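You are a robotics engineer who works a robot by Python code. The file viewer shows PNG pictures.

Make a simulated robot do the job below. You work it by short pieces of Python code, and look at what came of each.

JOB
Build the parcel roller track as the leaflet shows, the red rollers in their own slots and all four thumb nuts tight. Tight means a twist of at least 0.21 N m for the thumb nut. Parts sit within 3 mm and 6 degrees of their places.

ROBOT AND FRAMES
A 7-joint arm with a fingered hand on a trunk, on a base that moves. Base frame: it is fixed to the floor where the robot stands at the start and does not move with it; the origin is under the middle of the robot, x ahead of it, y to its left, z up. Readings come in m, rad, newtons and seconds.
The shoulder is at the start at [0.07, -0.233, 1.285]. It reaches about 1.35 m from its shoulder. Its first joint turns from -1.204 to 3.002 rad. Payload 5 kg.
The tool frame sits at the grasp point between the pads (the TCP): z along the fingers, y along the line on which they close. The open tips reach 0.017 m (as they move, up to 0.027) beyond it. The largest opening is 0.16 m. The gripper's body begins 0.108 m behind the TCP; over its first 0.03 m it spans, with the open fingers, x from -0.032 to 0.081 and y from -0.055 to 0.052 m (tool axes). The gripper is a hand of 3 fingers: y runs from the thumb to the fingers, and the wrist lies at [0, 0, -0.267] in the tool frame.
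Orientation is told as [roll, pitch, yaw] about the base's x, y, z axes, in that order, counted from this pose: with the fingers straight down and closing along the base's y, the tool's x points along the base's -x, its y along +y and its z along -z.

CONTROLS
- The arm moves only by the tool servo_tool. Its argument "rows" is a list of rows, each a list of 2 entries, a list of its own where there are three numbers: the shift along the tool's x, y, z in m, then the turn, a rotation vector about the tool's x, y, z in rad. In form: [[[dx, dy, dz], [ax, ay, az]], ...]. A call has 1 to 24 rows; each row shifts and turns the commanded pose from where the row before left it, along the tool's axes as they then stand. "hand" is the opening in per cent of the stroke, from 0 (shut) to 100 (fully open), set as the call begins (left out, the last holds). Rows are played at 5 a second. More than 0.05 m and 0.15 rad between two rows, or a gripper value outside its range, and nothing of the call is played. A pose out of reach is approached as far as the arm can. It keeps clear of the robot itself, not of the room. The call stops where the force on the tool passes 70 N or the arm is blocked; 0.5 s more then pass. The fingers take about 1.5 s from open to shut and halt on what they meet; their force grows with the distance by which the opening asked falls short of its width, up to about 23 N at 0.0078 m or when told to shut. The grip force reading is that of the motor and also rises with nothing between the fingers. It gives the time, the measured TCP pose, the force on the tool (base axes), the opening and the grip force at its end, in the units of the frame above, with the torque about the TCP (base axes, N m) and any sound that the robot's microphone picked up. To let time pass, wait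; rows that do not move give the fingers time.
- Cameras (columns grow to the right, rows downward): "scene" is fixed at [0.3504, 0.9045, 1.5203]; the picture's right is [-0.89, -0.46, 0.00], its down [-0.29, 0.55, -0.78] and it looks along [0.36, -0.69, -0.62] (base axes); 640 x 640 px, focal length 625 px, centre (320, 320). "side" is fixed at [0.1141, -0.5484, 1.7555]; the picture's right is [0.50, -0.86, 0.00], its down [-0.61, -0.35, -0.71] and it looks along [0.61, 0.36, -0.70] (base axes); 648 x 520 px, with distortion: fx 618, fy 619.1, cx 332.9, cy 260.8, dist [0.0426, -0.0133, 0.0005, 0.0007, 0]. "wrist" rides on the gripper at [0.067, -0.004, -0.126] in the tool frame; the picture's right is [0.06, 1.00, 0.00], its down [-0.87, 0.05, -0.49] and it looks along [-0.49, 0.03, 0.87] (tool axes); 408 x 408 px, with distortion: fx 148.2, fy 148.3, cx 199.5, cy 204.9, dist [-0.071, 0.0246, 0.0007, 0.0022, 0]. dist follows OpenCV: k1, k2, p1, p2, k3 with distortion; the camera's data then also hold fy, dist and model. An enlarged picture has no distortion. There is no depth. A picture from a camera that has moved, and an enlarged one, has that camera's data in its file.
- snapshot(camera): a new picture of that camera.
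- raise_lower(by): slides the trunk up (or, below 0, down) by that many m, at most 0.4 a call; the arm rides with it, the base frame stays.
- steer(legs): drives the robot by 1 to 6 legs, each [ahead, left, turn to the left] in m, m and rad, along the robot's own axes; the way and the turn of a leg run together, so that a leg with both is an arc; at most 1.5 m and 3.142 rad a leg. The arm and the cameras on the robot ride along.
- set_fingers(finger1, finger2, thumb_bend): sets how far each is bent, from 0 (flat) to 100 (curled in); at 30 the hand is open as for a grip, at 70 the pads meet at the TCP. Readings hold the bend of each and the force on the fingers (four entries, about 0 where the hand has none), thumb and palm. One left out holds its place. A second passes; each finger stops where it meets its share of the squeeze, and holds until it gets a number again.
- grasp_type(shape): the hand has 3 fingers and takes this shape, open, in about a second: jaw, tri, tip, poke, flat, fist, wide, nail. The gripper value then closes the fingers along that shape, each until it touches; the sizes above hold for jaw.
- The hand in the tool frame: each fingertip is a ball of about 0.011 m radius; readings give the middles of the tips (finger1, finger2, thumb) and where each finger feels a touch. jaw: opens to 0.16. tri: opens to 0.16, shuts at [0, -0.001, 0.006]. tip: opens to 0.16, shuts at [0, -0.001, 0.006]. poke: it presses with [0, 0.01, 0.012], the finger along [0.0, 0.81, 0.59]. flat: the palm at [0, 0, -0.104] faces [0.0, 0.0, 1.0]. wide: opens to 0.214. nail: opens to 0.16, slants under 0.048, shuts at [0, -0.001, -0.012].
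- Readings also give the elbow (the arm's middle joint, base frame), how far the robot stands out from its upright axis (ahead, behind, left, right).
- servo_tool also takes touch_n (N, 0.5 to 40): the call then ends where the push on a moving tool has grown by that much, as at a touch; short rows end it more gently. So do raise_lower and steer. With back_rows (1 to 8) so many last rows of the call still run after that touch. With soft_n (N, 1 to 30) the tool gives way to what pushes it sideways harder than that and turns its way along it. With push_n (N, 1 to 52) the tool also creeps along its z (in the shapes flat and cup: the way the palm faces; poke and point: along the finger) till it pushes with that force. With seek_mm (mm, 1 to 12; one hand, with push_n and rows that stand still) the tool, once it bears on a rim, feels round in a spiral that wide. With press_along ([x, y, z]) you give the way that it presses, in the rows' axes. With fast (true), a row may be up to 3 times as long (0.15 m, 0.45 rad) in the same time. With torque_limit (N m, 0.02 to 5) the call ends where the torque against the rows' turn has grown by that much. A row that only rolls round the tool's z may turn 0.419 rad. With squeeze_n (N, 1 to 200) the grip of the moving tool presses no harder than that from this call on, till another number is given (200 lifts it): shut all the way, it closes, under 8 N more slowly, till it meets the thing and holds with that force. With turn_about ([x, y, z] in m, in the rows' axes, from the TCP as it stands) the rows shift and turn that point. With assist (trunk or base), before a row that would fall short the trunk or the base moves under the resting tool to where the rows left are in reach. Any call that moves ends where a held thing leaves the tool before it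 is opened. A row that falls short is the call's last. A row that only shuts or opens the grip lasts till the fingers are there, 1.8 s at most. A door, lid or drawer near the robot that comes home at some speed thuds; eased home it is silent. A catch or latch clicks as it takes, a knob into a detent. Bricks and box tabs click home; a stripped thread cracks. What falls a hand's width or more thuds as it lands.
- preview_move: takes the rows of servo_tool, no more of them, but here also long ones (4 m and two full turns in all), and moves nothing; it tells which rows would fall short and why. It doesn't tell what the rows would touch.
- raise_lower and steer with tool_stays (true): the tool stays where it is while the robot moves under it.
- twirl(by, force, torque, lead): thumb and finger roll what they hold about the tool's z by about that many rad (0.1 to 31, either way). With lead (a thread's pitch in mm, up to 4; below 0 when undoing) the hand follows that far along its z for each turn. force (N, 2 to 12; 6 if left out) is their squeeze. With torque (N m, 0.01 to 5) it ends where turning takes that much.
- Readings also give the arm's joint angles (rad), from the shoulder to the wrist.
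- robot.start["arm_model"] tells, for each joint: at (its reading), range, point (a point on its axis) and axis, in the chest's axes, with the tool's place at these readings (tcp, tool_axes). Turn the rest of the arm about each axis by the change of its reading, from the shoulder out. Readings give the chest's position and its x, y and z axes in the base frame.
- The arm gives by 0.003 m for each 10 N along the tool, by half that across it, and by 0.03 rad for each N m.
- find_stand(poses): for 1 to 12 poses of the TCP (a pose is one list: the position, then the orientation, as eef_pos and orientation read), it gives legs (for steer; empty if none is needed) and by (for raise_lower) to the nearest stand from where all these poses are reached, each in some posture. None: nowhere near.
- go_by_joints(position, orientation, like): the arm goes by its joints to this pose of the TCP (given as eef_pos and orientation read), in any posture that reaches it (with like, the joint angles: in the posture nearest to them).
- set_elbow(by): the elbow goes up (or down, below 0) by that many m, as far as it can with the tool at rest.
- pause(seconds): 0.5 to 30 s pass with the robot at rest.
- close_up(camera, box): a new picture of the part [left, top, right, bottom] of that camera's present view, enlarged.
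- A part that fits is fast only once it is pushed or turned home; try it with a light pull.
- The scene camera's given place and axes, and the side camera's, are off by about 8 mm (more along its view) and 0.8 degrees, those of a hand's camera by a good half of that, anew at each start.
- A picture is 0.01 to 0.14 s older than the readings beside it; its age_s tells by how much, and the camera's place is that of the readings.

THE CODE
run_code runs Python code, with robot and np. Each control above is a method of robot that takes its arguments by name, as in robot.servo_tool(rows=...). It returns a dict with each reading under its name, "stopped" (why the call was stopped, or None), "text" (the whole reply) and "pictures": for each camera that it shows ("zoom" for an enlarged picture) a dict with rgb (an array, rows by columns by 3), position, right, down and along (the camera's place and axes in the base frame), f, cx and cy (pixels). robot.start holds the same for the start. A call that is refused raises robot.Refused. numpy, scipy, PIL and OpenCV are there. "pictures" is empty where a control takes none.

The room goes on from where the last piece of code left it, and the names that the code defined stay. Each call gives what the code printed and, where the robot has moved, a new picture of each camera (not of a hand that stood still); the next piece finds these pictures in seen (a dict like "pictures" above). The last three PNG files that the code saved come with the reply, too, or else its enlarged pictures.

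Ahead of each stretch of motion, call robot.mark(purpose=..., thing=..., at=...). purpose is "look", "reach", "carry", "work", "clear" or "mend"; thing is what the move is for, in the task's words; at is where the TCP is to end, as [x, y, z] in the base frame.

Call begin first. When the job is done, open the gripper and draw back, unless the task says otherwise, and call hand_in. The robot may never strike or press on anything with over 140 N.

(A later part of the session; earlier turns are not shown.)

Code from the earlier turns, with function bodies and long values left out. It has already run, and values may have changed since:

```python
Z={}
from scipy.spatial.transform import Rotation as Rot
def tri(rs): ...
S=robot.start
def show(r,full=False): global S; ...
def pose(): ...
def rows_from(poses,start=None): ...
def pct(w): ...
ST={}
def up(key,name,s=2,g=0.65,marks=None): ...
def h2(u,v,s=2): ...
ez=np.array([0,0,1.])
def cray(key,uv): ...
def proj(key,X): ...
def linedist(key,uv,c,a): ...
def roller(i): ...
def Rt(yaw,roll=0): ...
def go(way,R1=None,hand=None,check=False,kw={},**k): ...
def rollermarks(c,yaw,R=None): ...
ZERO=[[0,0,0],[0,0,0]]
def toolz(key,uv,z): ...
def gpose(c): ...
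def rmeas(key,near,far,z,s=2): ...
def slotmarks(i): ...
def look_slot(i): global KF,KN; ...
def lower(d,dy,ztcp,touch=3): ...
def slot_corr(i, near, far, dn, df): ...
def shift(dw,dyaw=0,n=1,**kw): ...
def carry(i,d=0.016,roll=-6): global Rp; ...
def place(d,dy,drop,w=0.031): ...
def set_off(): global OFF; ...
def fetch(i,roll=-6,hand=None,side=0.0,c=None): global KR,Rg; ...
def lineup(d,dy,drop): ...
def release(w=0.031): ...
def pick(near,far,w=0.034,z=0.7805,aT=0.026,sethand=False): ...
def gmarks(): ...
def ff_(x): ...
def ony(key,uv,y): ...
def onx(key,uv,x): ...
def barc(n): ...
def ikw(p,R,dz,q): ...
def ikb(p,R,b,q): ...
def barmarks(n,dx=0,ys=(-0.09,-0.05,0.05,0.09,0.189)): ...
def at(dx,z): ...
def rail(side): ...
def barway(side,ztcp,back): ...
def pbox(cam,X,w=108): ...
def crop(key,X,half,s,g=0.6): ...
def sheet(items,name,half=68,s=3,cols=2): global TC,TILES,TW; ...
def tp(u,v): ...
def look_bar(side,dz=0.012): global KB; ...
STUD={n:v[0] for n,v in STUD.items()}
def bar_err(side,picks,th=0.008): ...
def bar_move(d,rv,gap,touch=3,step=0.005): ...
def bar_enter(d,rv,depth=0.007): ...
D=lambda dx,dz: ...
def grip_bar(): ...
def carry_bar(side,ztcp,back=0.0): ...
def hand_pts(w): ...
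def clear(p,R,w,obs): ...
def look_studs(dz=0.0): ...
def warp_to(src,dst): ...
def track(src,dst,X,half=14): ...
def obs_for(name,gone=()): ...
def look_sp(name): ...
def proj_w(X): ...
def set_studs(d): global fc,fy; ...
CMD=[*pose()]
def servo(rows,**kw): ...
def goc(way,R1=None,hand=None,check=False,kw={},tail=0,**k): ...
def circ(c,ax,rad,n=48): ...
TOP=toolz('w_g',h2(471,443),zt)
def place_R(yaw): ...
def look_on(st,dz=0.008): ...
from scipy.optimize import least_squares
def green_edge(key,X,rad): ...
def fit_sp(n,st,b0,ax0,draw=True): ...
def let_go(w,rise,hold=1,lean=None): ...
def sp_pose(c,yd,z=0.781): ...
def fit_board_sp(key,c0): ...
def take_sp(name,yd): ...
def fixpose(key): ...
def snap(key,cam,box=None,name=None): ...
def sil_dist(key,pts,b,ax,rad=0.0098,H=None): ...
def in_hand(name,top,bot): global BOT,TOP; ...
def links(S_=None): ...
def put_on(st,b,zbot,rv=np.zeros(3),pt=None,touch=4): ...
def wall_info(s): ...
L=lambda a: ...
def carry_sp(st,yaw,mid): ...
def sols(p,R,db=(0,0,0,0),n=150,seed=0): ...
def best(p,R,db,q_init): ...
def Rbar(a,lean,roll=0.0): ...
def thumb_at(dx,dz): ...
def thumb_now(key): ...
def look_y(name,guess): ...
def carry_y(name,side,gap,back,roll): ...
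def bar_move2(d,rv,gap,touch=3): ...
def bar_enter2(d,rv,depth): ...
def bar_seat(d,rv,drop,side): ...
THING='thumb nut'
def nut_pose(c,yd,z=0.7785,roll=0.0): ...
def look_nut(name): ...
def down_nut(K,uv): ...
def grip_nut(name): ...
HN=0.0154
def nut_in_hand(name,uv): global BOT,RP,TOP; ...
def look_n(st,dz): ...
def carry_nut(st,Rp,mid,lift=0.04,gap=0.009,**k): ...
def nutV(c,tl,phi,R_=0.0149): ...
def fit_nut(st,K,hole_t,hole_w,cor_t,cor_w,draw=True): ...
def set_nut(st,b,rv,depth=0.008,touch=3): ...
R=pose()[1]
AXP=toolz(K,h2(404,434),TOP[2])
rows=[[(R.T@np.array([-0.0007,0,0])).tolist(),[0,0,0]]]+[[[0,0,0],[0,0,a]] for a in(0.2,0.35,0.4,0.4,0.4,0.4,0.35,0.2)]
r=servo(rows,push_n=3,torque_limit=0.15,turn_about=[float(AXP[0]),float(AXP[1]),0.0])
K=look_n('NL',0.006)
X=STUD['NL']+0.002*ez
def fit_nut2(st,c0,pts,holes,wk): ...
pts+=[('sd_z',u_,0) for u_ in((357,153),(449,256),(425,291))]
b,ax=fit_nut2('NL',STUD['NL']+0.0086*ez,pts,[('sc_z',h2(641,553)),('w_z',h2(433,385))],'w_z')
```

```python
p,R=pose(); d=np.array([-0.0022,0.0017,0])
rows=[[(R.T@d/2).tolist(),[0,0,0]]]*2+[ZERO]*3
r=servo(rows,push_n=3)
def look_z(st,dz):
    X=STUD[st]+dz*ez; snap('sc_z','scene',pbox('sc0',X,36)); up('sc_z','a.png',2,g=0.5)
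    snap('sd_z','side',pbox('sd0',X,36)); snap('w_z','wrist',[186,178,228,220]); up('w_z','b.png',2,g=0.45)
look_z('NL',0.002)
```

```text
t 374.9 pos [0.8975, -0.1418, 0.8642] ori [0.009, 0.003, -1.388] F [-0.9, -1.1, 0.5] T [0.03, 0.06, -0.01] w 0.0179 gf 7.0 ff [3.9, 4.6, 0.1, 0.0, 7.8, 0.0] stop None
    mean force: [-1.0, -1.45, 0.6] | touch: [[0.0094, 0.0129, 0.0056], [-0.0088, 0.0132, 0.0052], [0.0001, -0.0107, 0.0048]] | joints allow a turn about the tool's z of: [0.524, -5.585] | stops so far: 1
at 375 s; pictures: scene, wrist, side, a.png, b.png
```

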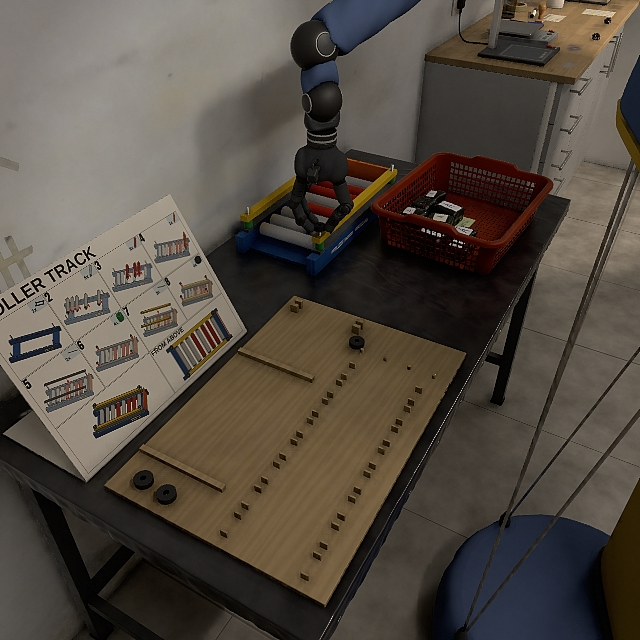

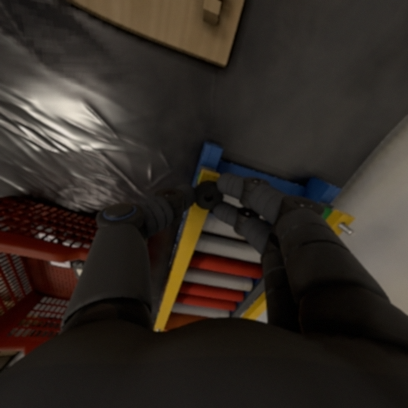

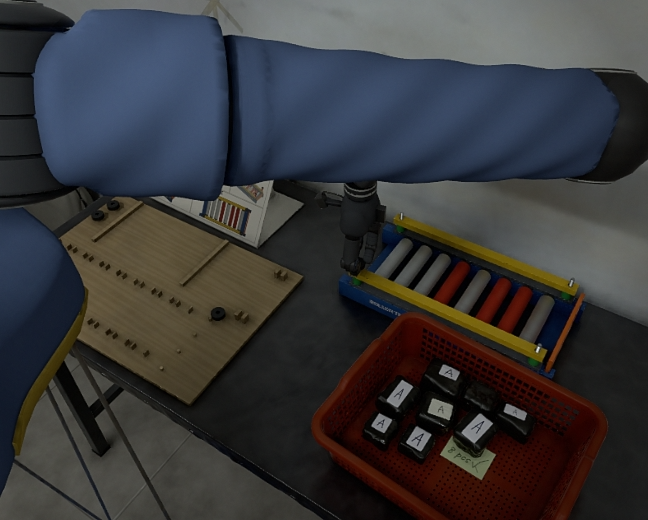

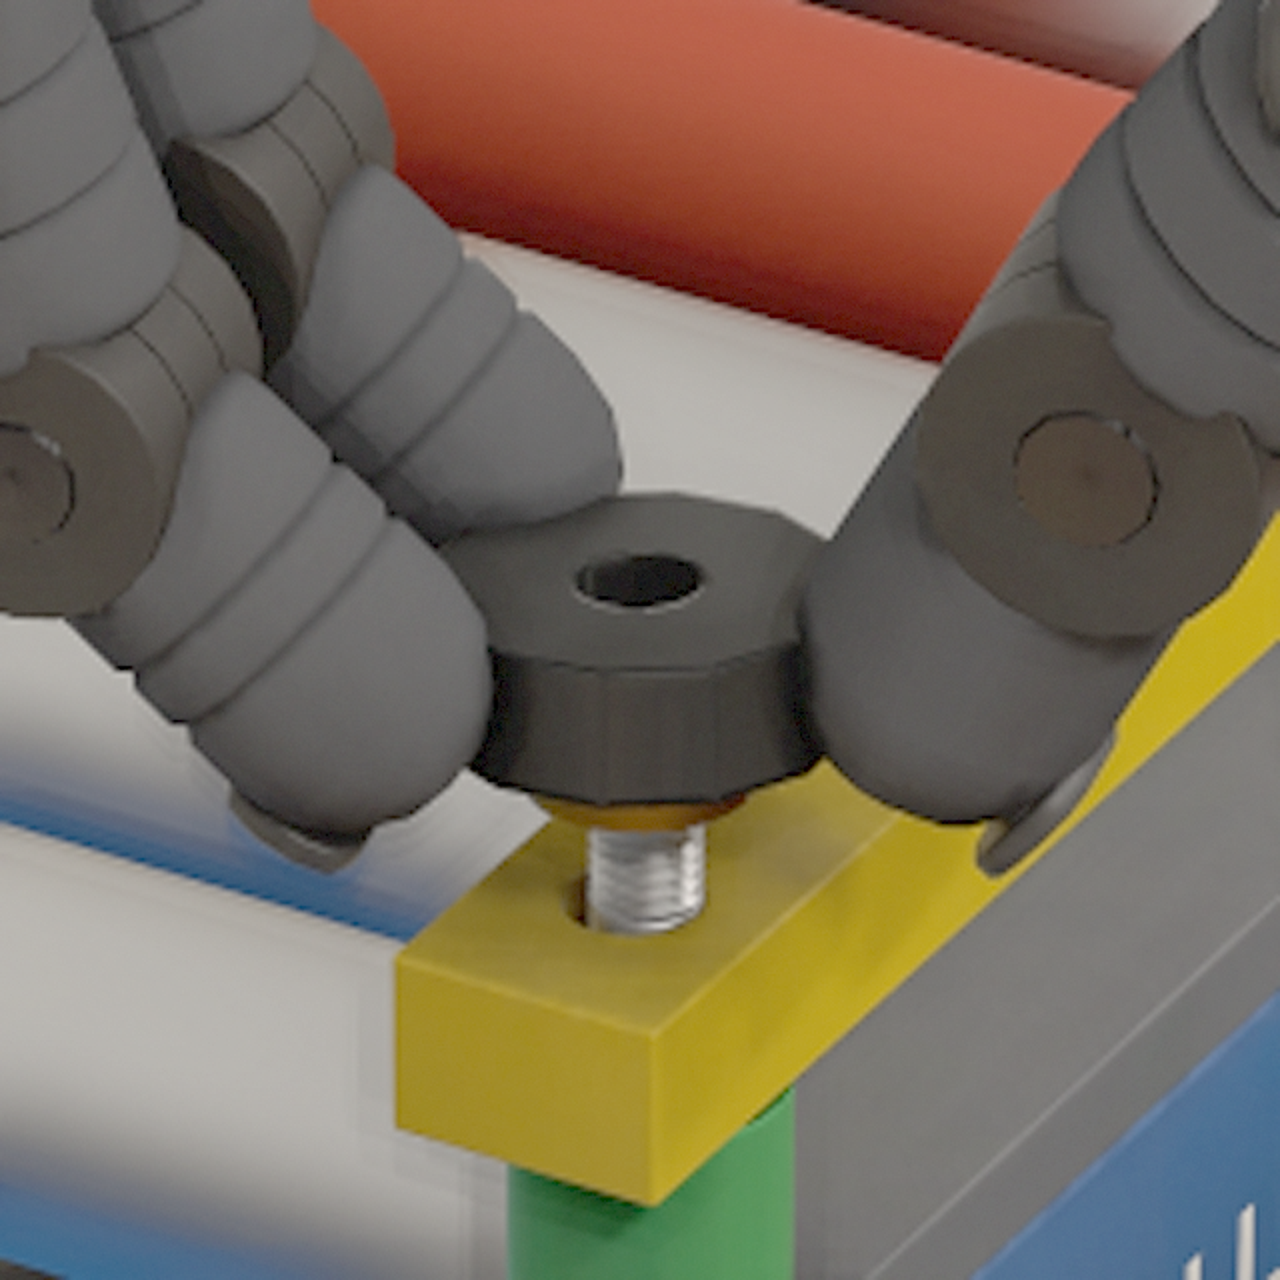

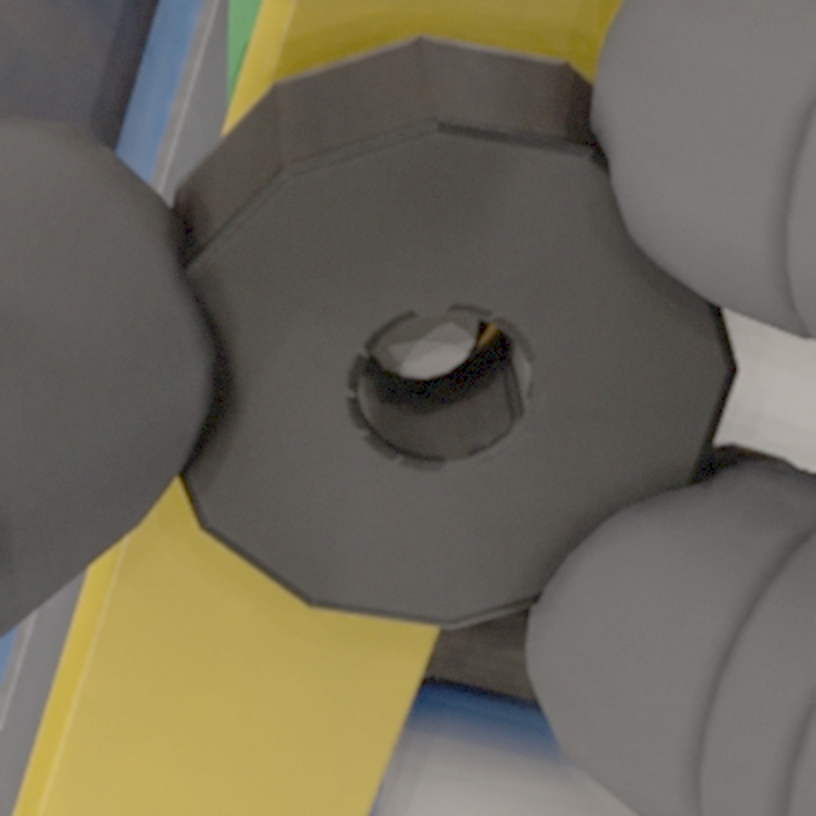

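```python
p,R=CMD
Q=[(p+np.array([-0.0003,-0.0002,0])-0.0012*(i+1)*ez,R) for i in range(7)]
r=servo(rows_from(Q,tuple(CMD)),touch_n=4)
look_z('NL',0.002)
```

```text
t 376.2 pos [0.8959, -0.1419, 0.8607] ori [0.011, 0.003, -1.388] F [-2.1, -0.2, -1.1] T [0.0, -0.02, 0.0] w 0.0179 gf 7.2 ff [3.3, 4.0, 0.1, 0.0, 8.0, 0.0] stop stopped in row 4: the force on the tool changed by as much as was asked; the commanded pose now lies on the row's line, as far along as the tool got
    touch: [[0.0089, 0.012, 0.006], [-0.0095, 0.013, 0.006], [-0.0005, -0.0125, 0.0053]] | joints allow a turn about the tool's z of: [0.524, -5.585] | stops so far: 1 | stopped in row 4: the force on the tool changed by as much as was asked; the commanded pose now lies on the row's line, as far along as the tool got
at 376 s; pictures: scene, wrist, side, a.png, b.png
```

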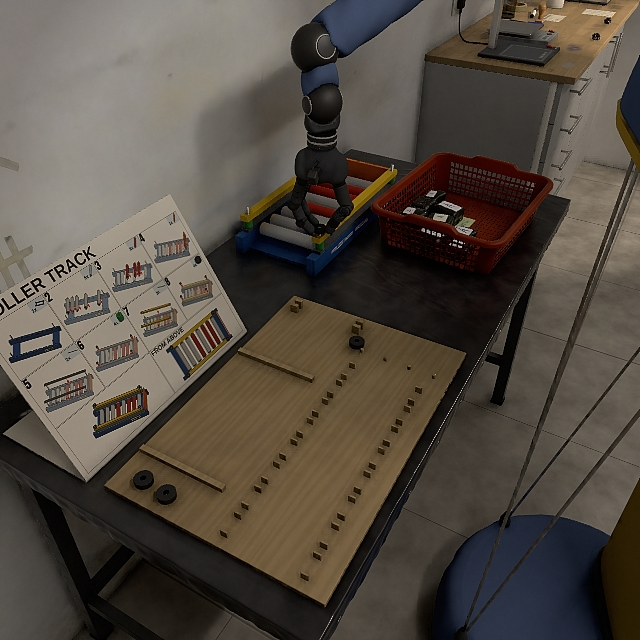

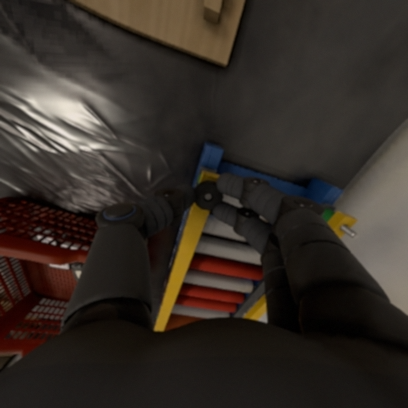

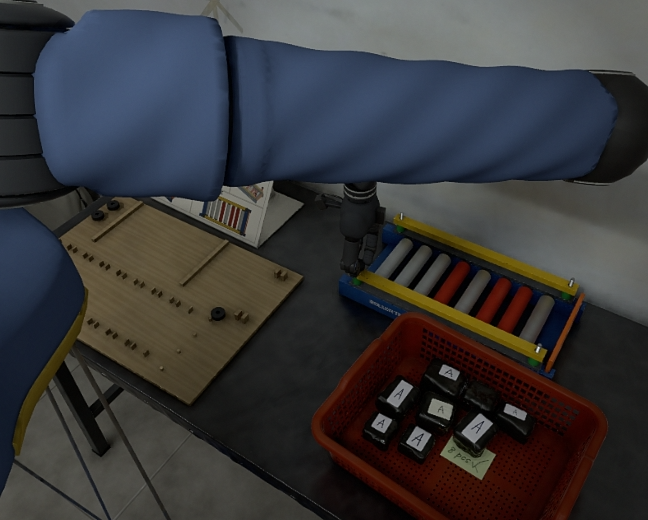

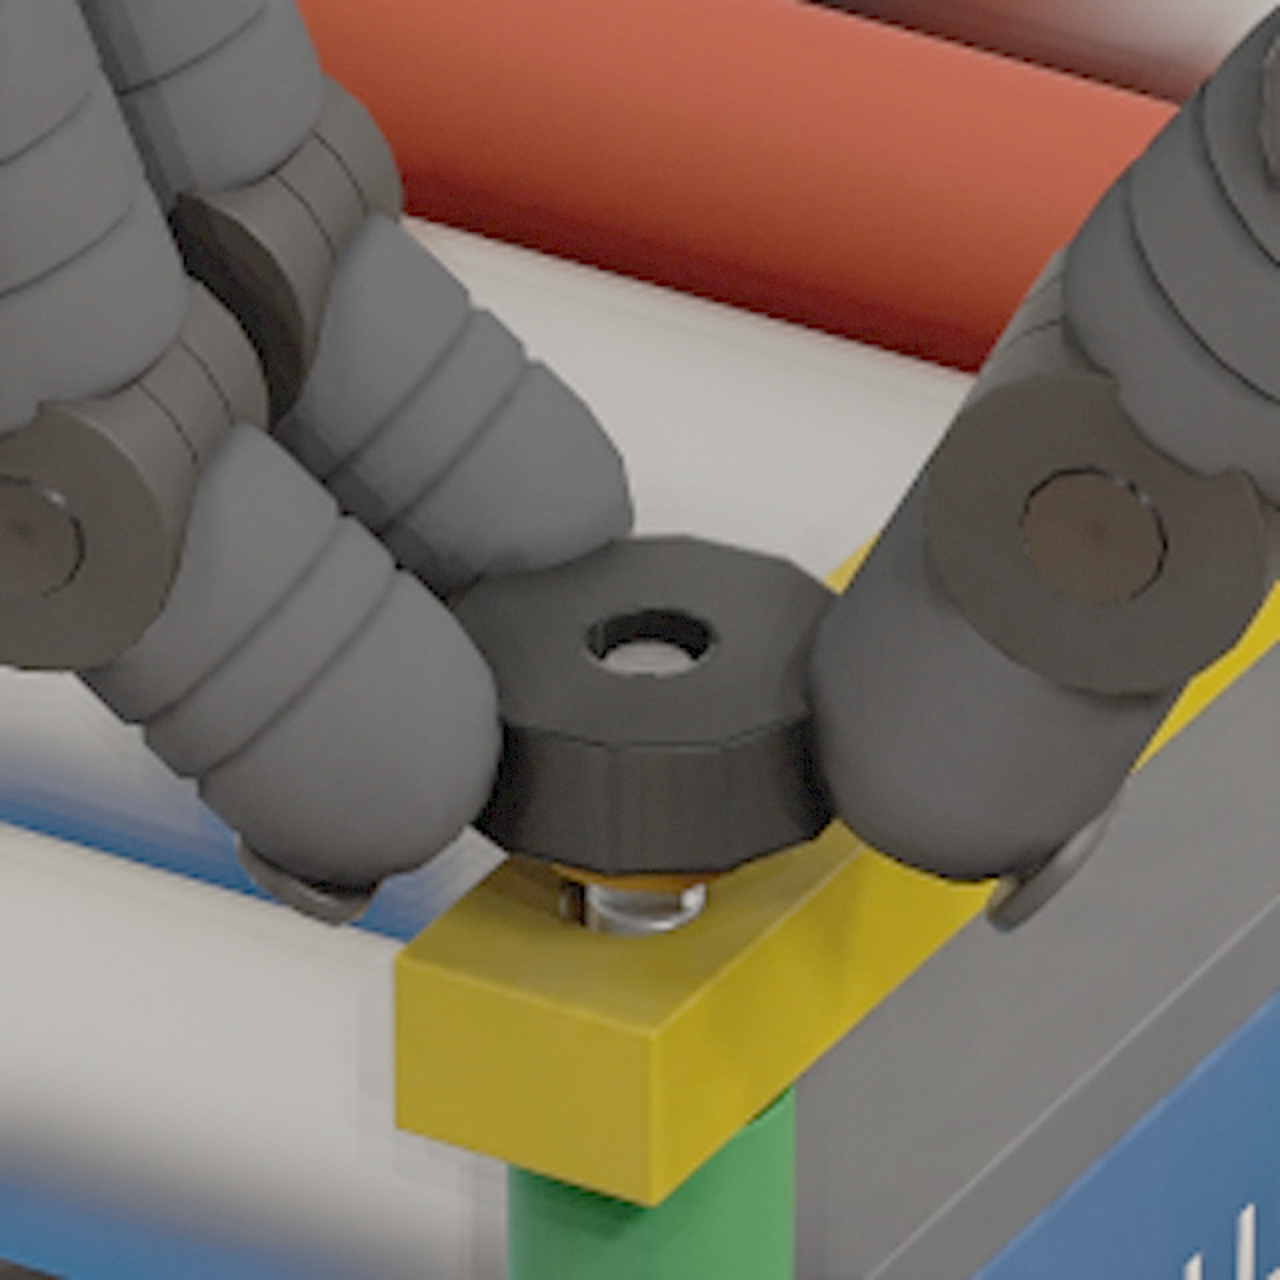

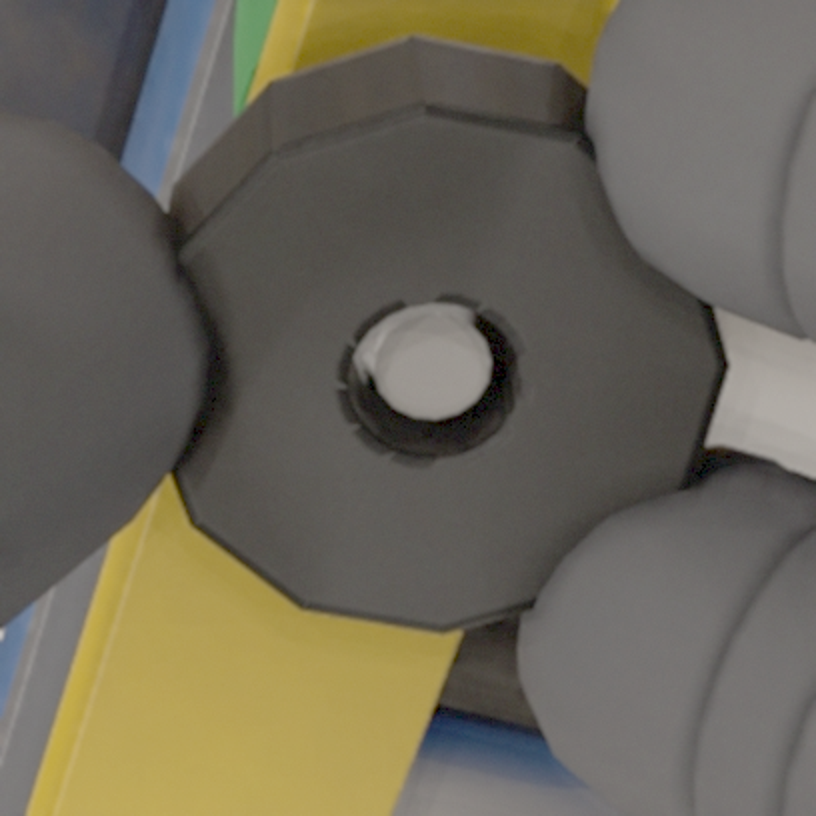

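```python
def nut_z(st,uv,key='sc_z'):
    o,d=cray(key,h2(*uv)); X,e=tri([(o,d),(STUD[st],ez)]); print('nut top - stud top %.2f mm, off axis'%((X[2]-STUD[st][2])*1000),np.round(np.array(e)*2000,1),' gap to bar %.2f'%((X[2]-0.015-0.838)*1000)); return X[2]
z0=nut_z('NL',(650,641))
robot.mark(purpose='work',thing=THING,at=(STUD['NL']+0.002*ez).tolist())
r=show(robot.twirl(by=0.45,lead=1.25,torque=0.28)); print(r['text']); CMD[:]=pose()
look_z('NL',0.002)
```

```text
nut top - stud top 2.08 mm, off axis [0.6 0.6]  gap to bar 4.98
t 387.6 pos [0.8972, -0.1422, 0.8605] ori [0.008, -0.002, -0.879] F [0.7, 0.3, -0.5] T [0.0, -0.01, 0.01] w 0.0253 gf 0.0 ff [0.0, 0.1, 0.0, 0.0, 0.1, 0.1] stop None
    mean force: [0.0, 0.51, 0.18] | stops so far: 1 | fingers rolled: 0.454 | strokes: 1
clock: 387.6
eef_pos: [0.8972, -0.1422, 0.8605]
orientation: [0.008, -0.002, -0.879]
ft_force: [0.7, 0.3, -0.5]
mean force: [0.0, 0.51, 0.18]
wrist_torque: [0.0, -0.01, 0.01]
width: 0.0253
gripper_force: 0.0
shape: tip
bend: [64.0, 64.0, 64.0]
finger forces: [0.0, 0.1, 0.0, 0.0, 0.1, 0.1]
fingertips: [[0.0154, 0.0234, 0.0059], [-0.0157, 0.0222, 0.006], [0.0, -0.025, 0.005]]
joint angles: [1.035, 1.033, -1.515, 1.805, -1.216, -0.363, 1.883]
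elbow: [0.7153, -0.4989, 1.3687]
trunk travel left (down, up): [-0.921, 0.019]
robot x, y, heading: [0.1726, 0.0601, 0.301]
stands out: [0.721, 0.28, 0.28, 0.791]
chest position: [0.1834, 0.0542, 1.5309]
chest axes: [[0.9541, 0.2996, -0.0037], [-0.2996, 0.9541, 0.0052], [0.0051, -0.0039, 1.0]]
stops so far: 1
fingers rolled: 0.454
strokes: 1
at 388 s; pictures: scene, wrist, side, a.png, b.png
```

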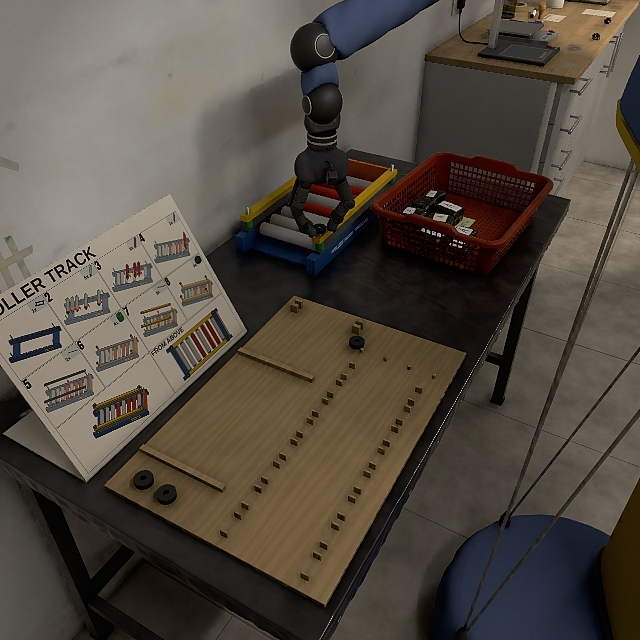

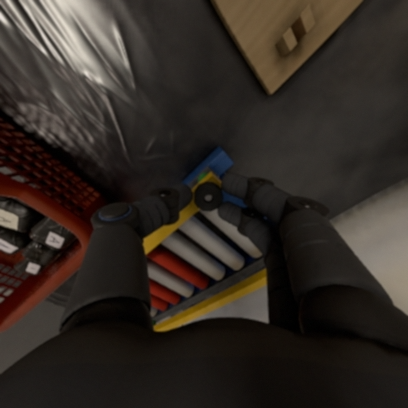

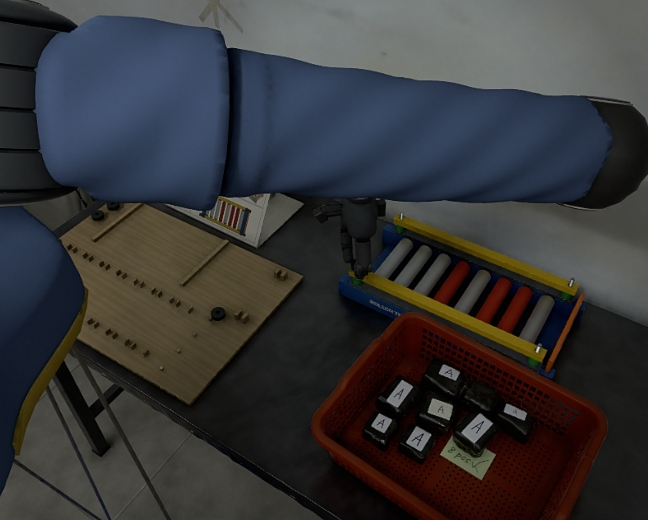

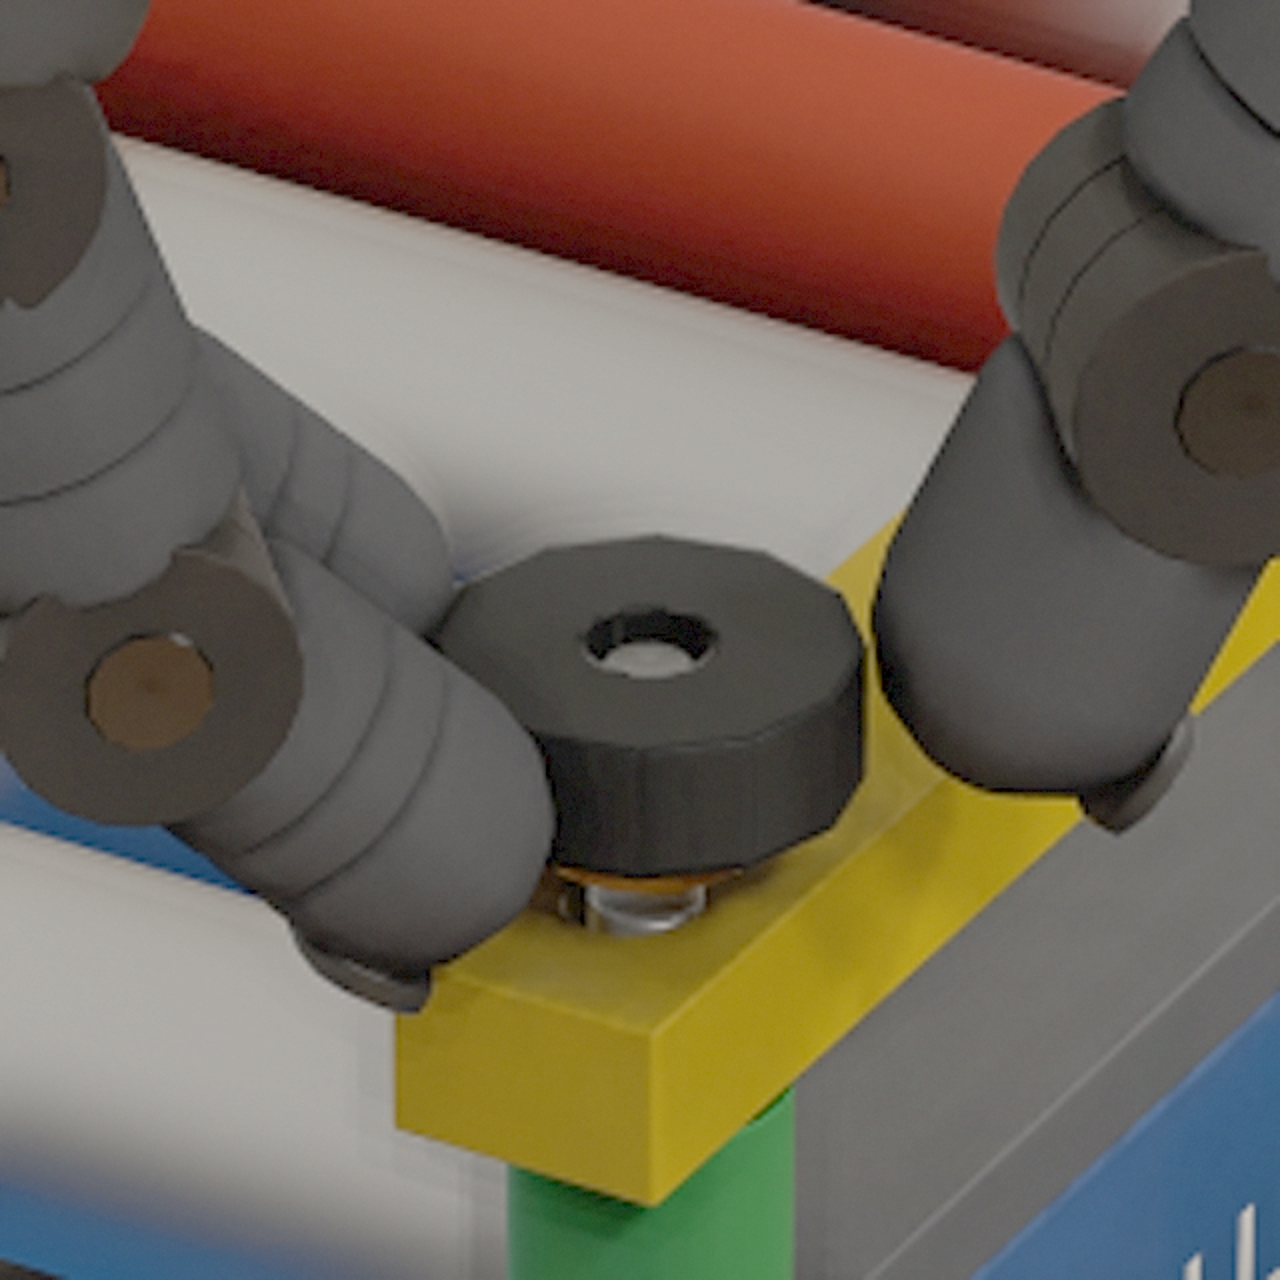

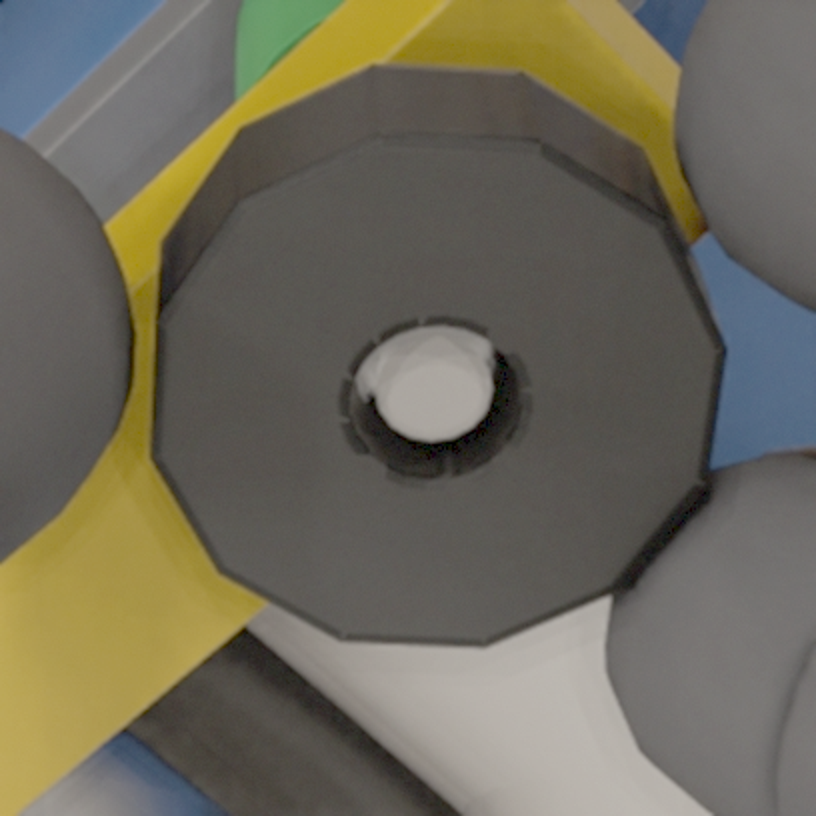

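```python
OFF=np.array([0,0.002,0]); WOPEN=0.029
def ramp(total,vmax=0.41,a=0.2):
    for N in range(1,40):
        v=np.array([min(vmax,a*(i+1),a*(N-i)) for i in range(N)])
        if v.sum()>=abs(total): return v/v.sum()*total
def yaw_now(): R=CMD[1]; return np.arctan2(-R[0,1],R[1,1])
def roll_rows(total,dz=0.0,**k):
    v=ramp(total,**k); return [[[0,0,float(dz*a/total)],[0,0,float(a)]] for a in v]
def servo_ax(rows,**kw):
    r=robot.servo_tool(rows=rows,turn_about=OFF.tolist(),**kw); global S; S=r
    print('t',r['clock'],'pos',r['eef_pos'],'ori',r['orientation'],'F',r['ft_force'],'Tz',r['wrist_torque'][2],'w',r['width'],'ff',r['finger forces'][:2],r['finger forces'][4],'stop',r['stopped'],[l for l in r['text'].split('\n') if 'leant' in l or 'sound' in l or 'heard' in l])
    p,R=CMD; a_=p+R@OFF
    for d,a in rows: a_=a_+R@np.array(d); R=R@Rot.from_rotvec(a).as_matrix()
    CMD[:]=(a_-R@OFF,R)
    if r['stopped']: CMD[:]=pose()
    return r
def centre_row(A,z,tilt=np.zeros(3)):
    p,R=CMD; R2=Rot.from_rotvec(tilt).as_matrix()@Rt(yaw_now()); a_=p+R@OFF; t=np.array([A[0],A[1],z])
    return [(R.T@(t-a_)).tolist(),Rot.from_matrix(R.T@R2).as_rotvec().tolist()]
def back_to(A,z,yaw_hi,tilt=np.zeros(3)):
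    return servo_ax([centre_row(A,z,tilt)]+roll_rows(-(yaw_hi-yaw_now())),hand=pct(WOPEN))
def turn_to(yaw_hi,yaw_lo,dz,sq=6,lim=0.12):
    return servo_ax([ZERO,ZERO]+roll_rows(yaw_hi-yaw_lo,dz),hand=0,squeeze_n=sq,torque_limit=lim)
A=np.array([0.9000,-0.1410]); HI,LO=np.radians(130),np.radians(-95)
try:
    r=back_to(A,0.8605,HI)
    r=turn_to(HI,LO,0.0008); print(r['text'])
except robot.Refused as e: print('refused',e)
look_z('NL',0.002)
```

```text
t 390.1 pos [0.9012, -0.1392, 0.8604] ori [-0.001, -0.001, 2.273] F [0.4, 0.0, 0.2] Tz -0.02 w 0.0274 ff [0.0, 0.1] 0.0 stop None []
t 393.4 pos [0.8972, -0.1421, 0.8605] ori [0.003, -0.005, -1.661] F [-4.8, -2.0, 0.3] Tz 0.03 w 0.0173 ff [2.9, 1.9] 7.7 stop None []
clock: 393.4
eef_pos: [0.8972, -0.1421, 0.8605]
orientation: [0.003, -0.005, -1.661]
ft_force: [-4.8, -2.0, 0.3]
wrist_torque: [-0.03, 0.05, 0.03]
width: 0.0173
gripper_force: 5.8
shape: tip
bend: [65.0, 66.0, 66.0]
finger forces: [2.9, 1.9, 0.0, 0.1, 7.7, 0.1]
fingertips: [[0.0151, 0.0203, 0.0061], [-0.015, 0.019, 0.0053], [-0.0007, -0.0215, 0.0047]]
touch: [[0.0085, 0.0134, 0.0066], [-0.0082, 0.0131, 0.0055], [-0.0002, -0.0116, 0.0049]]
joint angles: [0.979, 1.023, -1.435, 1.792, -1.262, -0.382, 2.656]
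elbow: [0.7062, -0.4999, 1.3525]
joints allow a turn about the tool's z of: [0.349, -5.76]
trunk travel left (down, up): [-0.921, 0.019]
robot x, y, heading: [0.1726, 0.0601, 0.301]
stands out: [0.725, 0.28, 0.28, 0.79]
chest position: [0.1832, 0.0534, 1.5307]
chest axes: [[0.954, 0.2996, -0.0033], [-0.2996, 0.954, 0.0053], [0.0047, -0.0041, 1.0]]
stops so far: 1
at 393 s; pictures: scene, wrist, side, a.png, b.png
```

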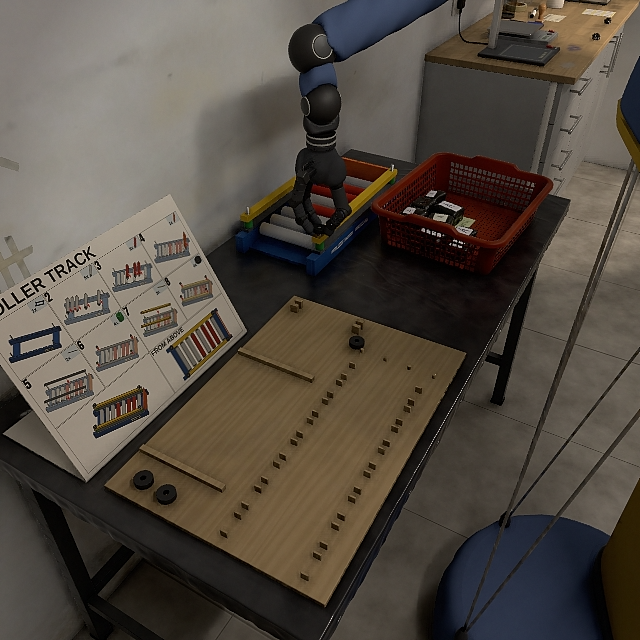

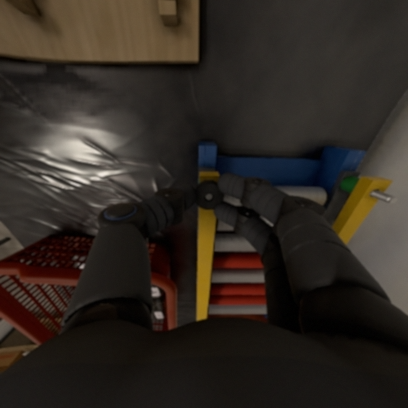

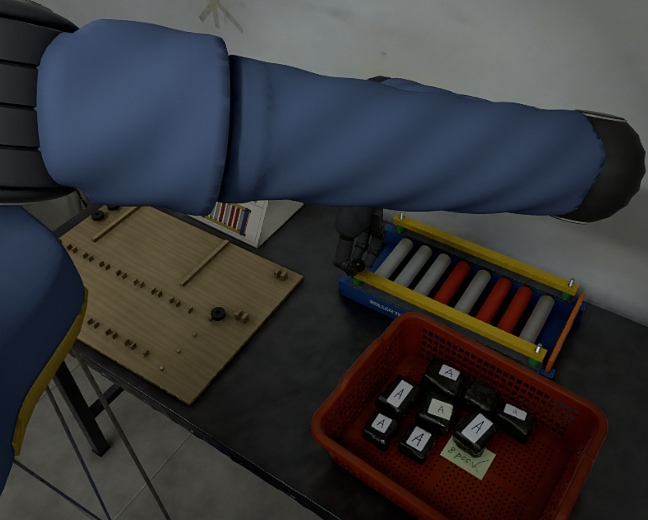

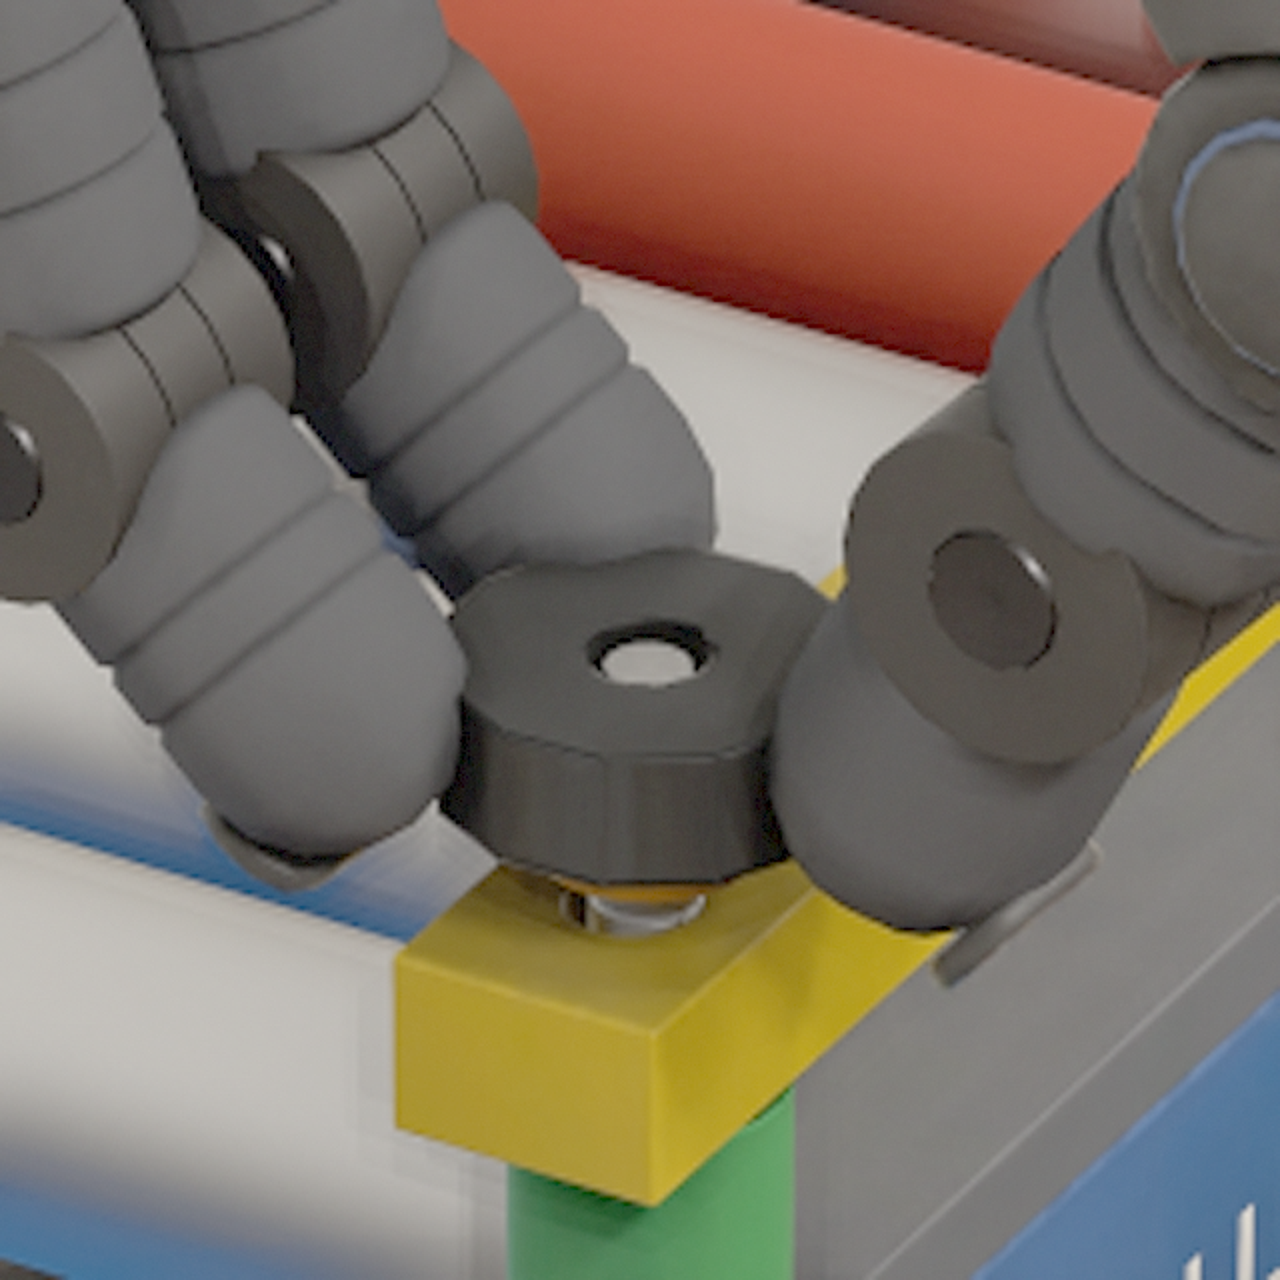

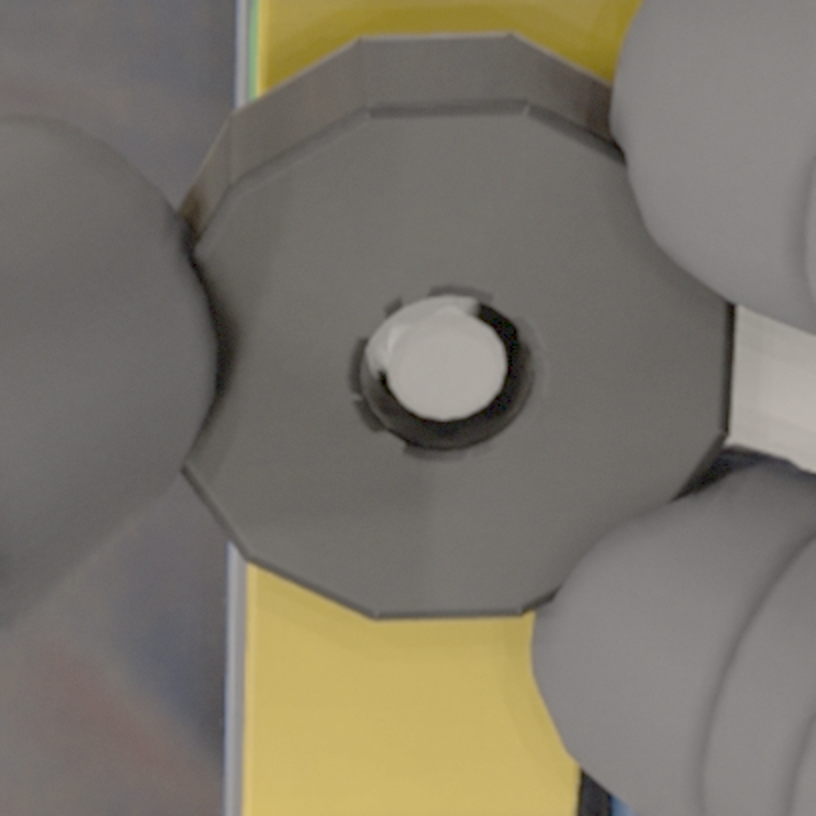

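```python
z1=nut_z('NL',(650,652))
def strokes(n,hi,lo,ztop,zmin=0.8583,tilt=np.zeros(3),zb=0.0):
    global A
    for i in range(n):
        F=np.array(S['ft_force'][:2]); 
        if S['finger forces'][4]>2: A=A+np.clip(F/6000,-0.0008,0.0008)
        adv=(hi-lo)/(2*np.pi)*0.00125; za=max(zmin,ztop+0.0025)+zb; zb_=max(zmin,ztop-adv+0.0025)+zb
        r=back_to(A,za,hi,tilt)
        if r['stopped']: return r,ztop
        r=turn_to(hi,lo,za-zb_)
        if r['stopped']: return r,ztop-(hi-yaw_now())/(2*np.pi)*0.00125
        ztop-=adv
    return r,ztop
r,zt=strokes(4,HI,LO,z1); print(A,zt)
look_z('NL',0.002)
```

```text
nut top - stud top 1.23 mm, off axis [0.7 0.7]  gap to bar 4.13
t 397.9 pos [0.899, -0.1399, 0.8603] ori [0.001, 0.002, 2.272] F [-0.1, 0.0, 0.6] Tz 0.0 w 0.0299 ff [0.1, 0.0] 0.0 stop None []
t 401.6 pos [0.8986, -0.1416, 0.8583] ori [0.004, 0.001, -1.665] F [2.5, -0.6, 0.9] Tz 0.04 w 0.0195 ff [3.3, 3.9] 3.2 stop None []
t 405.2 pos [0.9018, -0.1404, 0.8582] ori [0.002, 0.002, 2.27] F [0.4, 0.4, -0.3] Tz 0.01 w 0.0292 ff [0.1, 0.0] 0.0 stop None []
t 409.0 pos [0.8966, -0.1398, 0.8588] ori [0.004, -0.003, -1.663] F [0.8, -2.1, 0.6] Tz 0.05 w 0.0179 ff [3.5, 3.7] 4.9 stop None []
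t 412.8 pos [0.9005, -0.1401, 0.8568] ori [0.001, 0.002, 2.272] F [0.1, 0.0, 0.1] Tz 0.03 w 0.0276 ff [0.0, 0.0] 0.1 stop None []
t 416.7 pos [0.8962, -0.1404, 0.8562] ori [0.007, 0.002, -1.66] F [0.5, -0.3, -0.6] Tz 0.02 w 0.0198 ff [3.0, 2.8] 5.0 stop None []
t 420.3 pos [0.9004, -0.1401, 0.8594] ori [-0.002, 0.0, 2.275] F [-0.6, -0.4, 0.5] Tz -0.01 w 0.0292 ff [0.0, 0.0] 0.0 stop None []
t 424.1 pos [0.8958, -0.1411, 0.8578] ori [-0.001, -0.001, -1.662] F [-3.0, 0.4, 1.1] Tz 0.02 w 0.0176 ff [3.3, 2.8] 6.9 stop None []
[ 0.8998 -0.1418] 0.8540016101738983
at 424 s; pictures: scene, wrist, side, a.png, b.png
```

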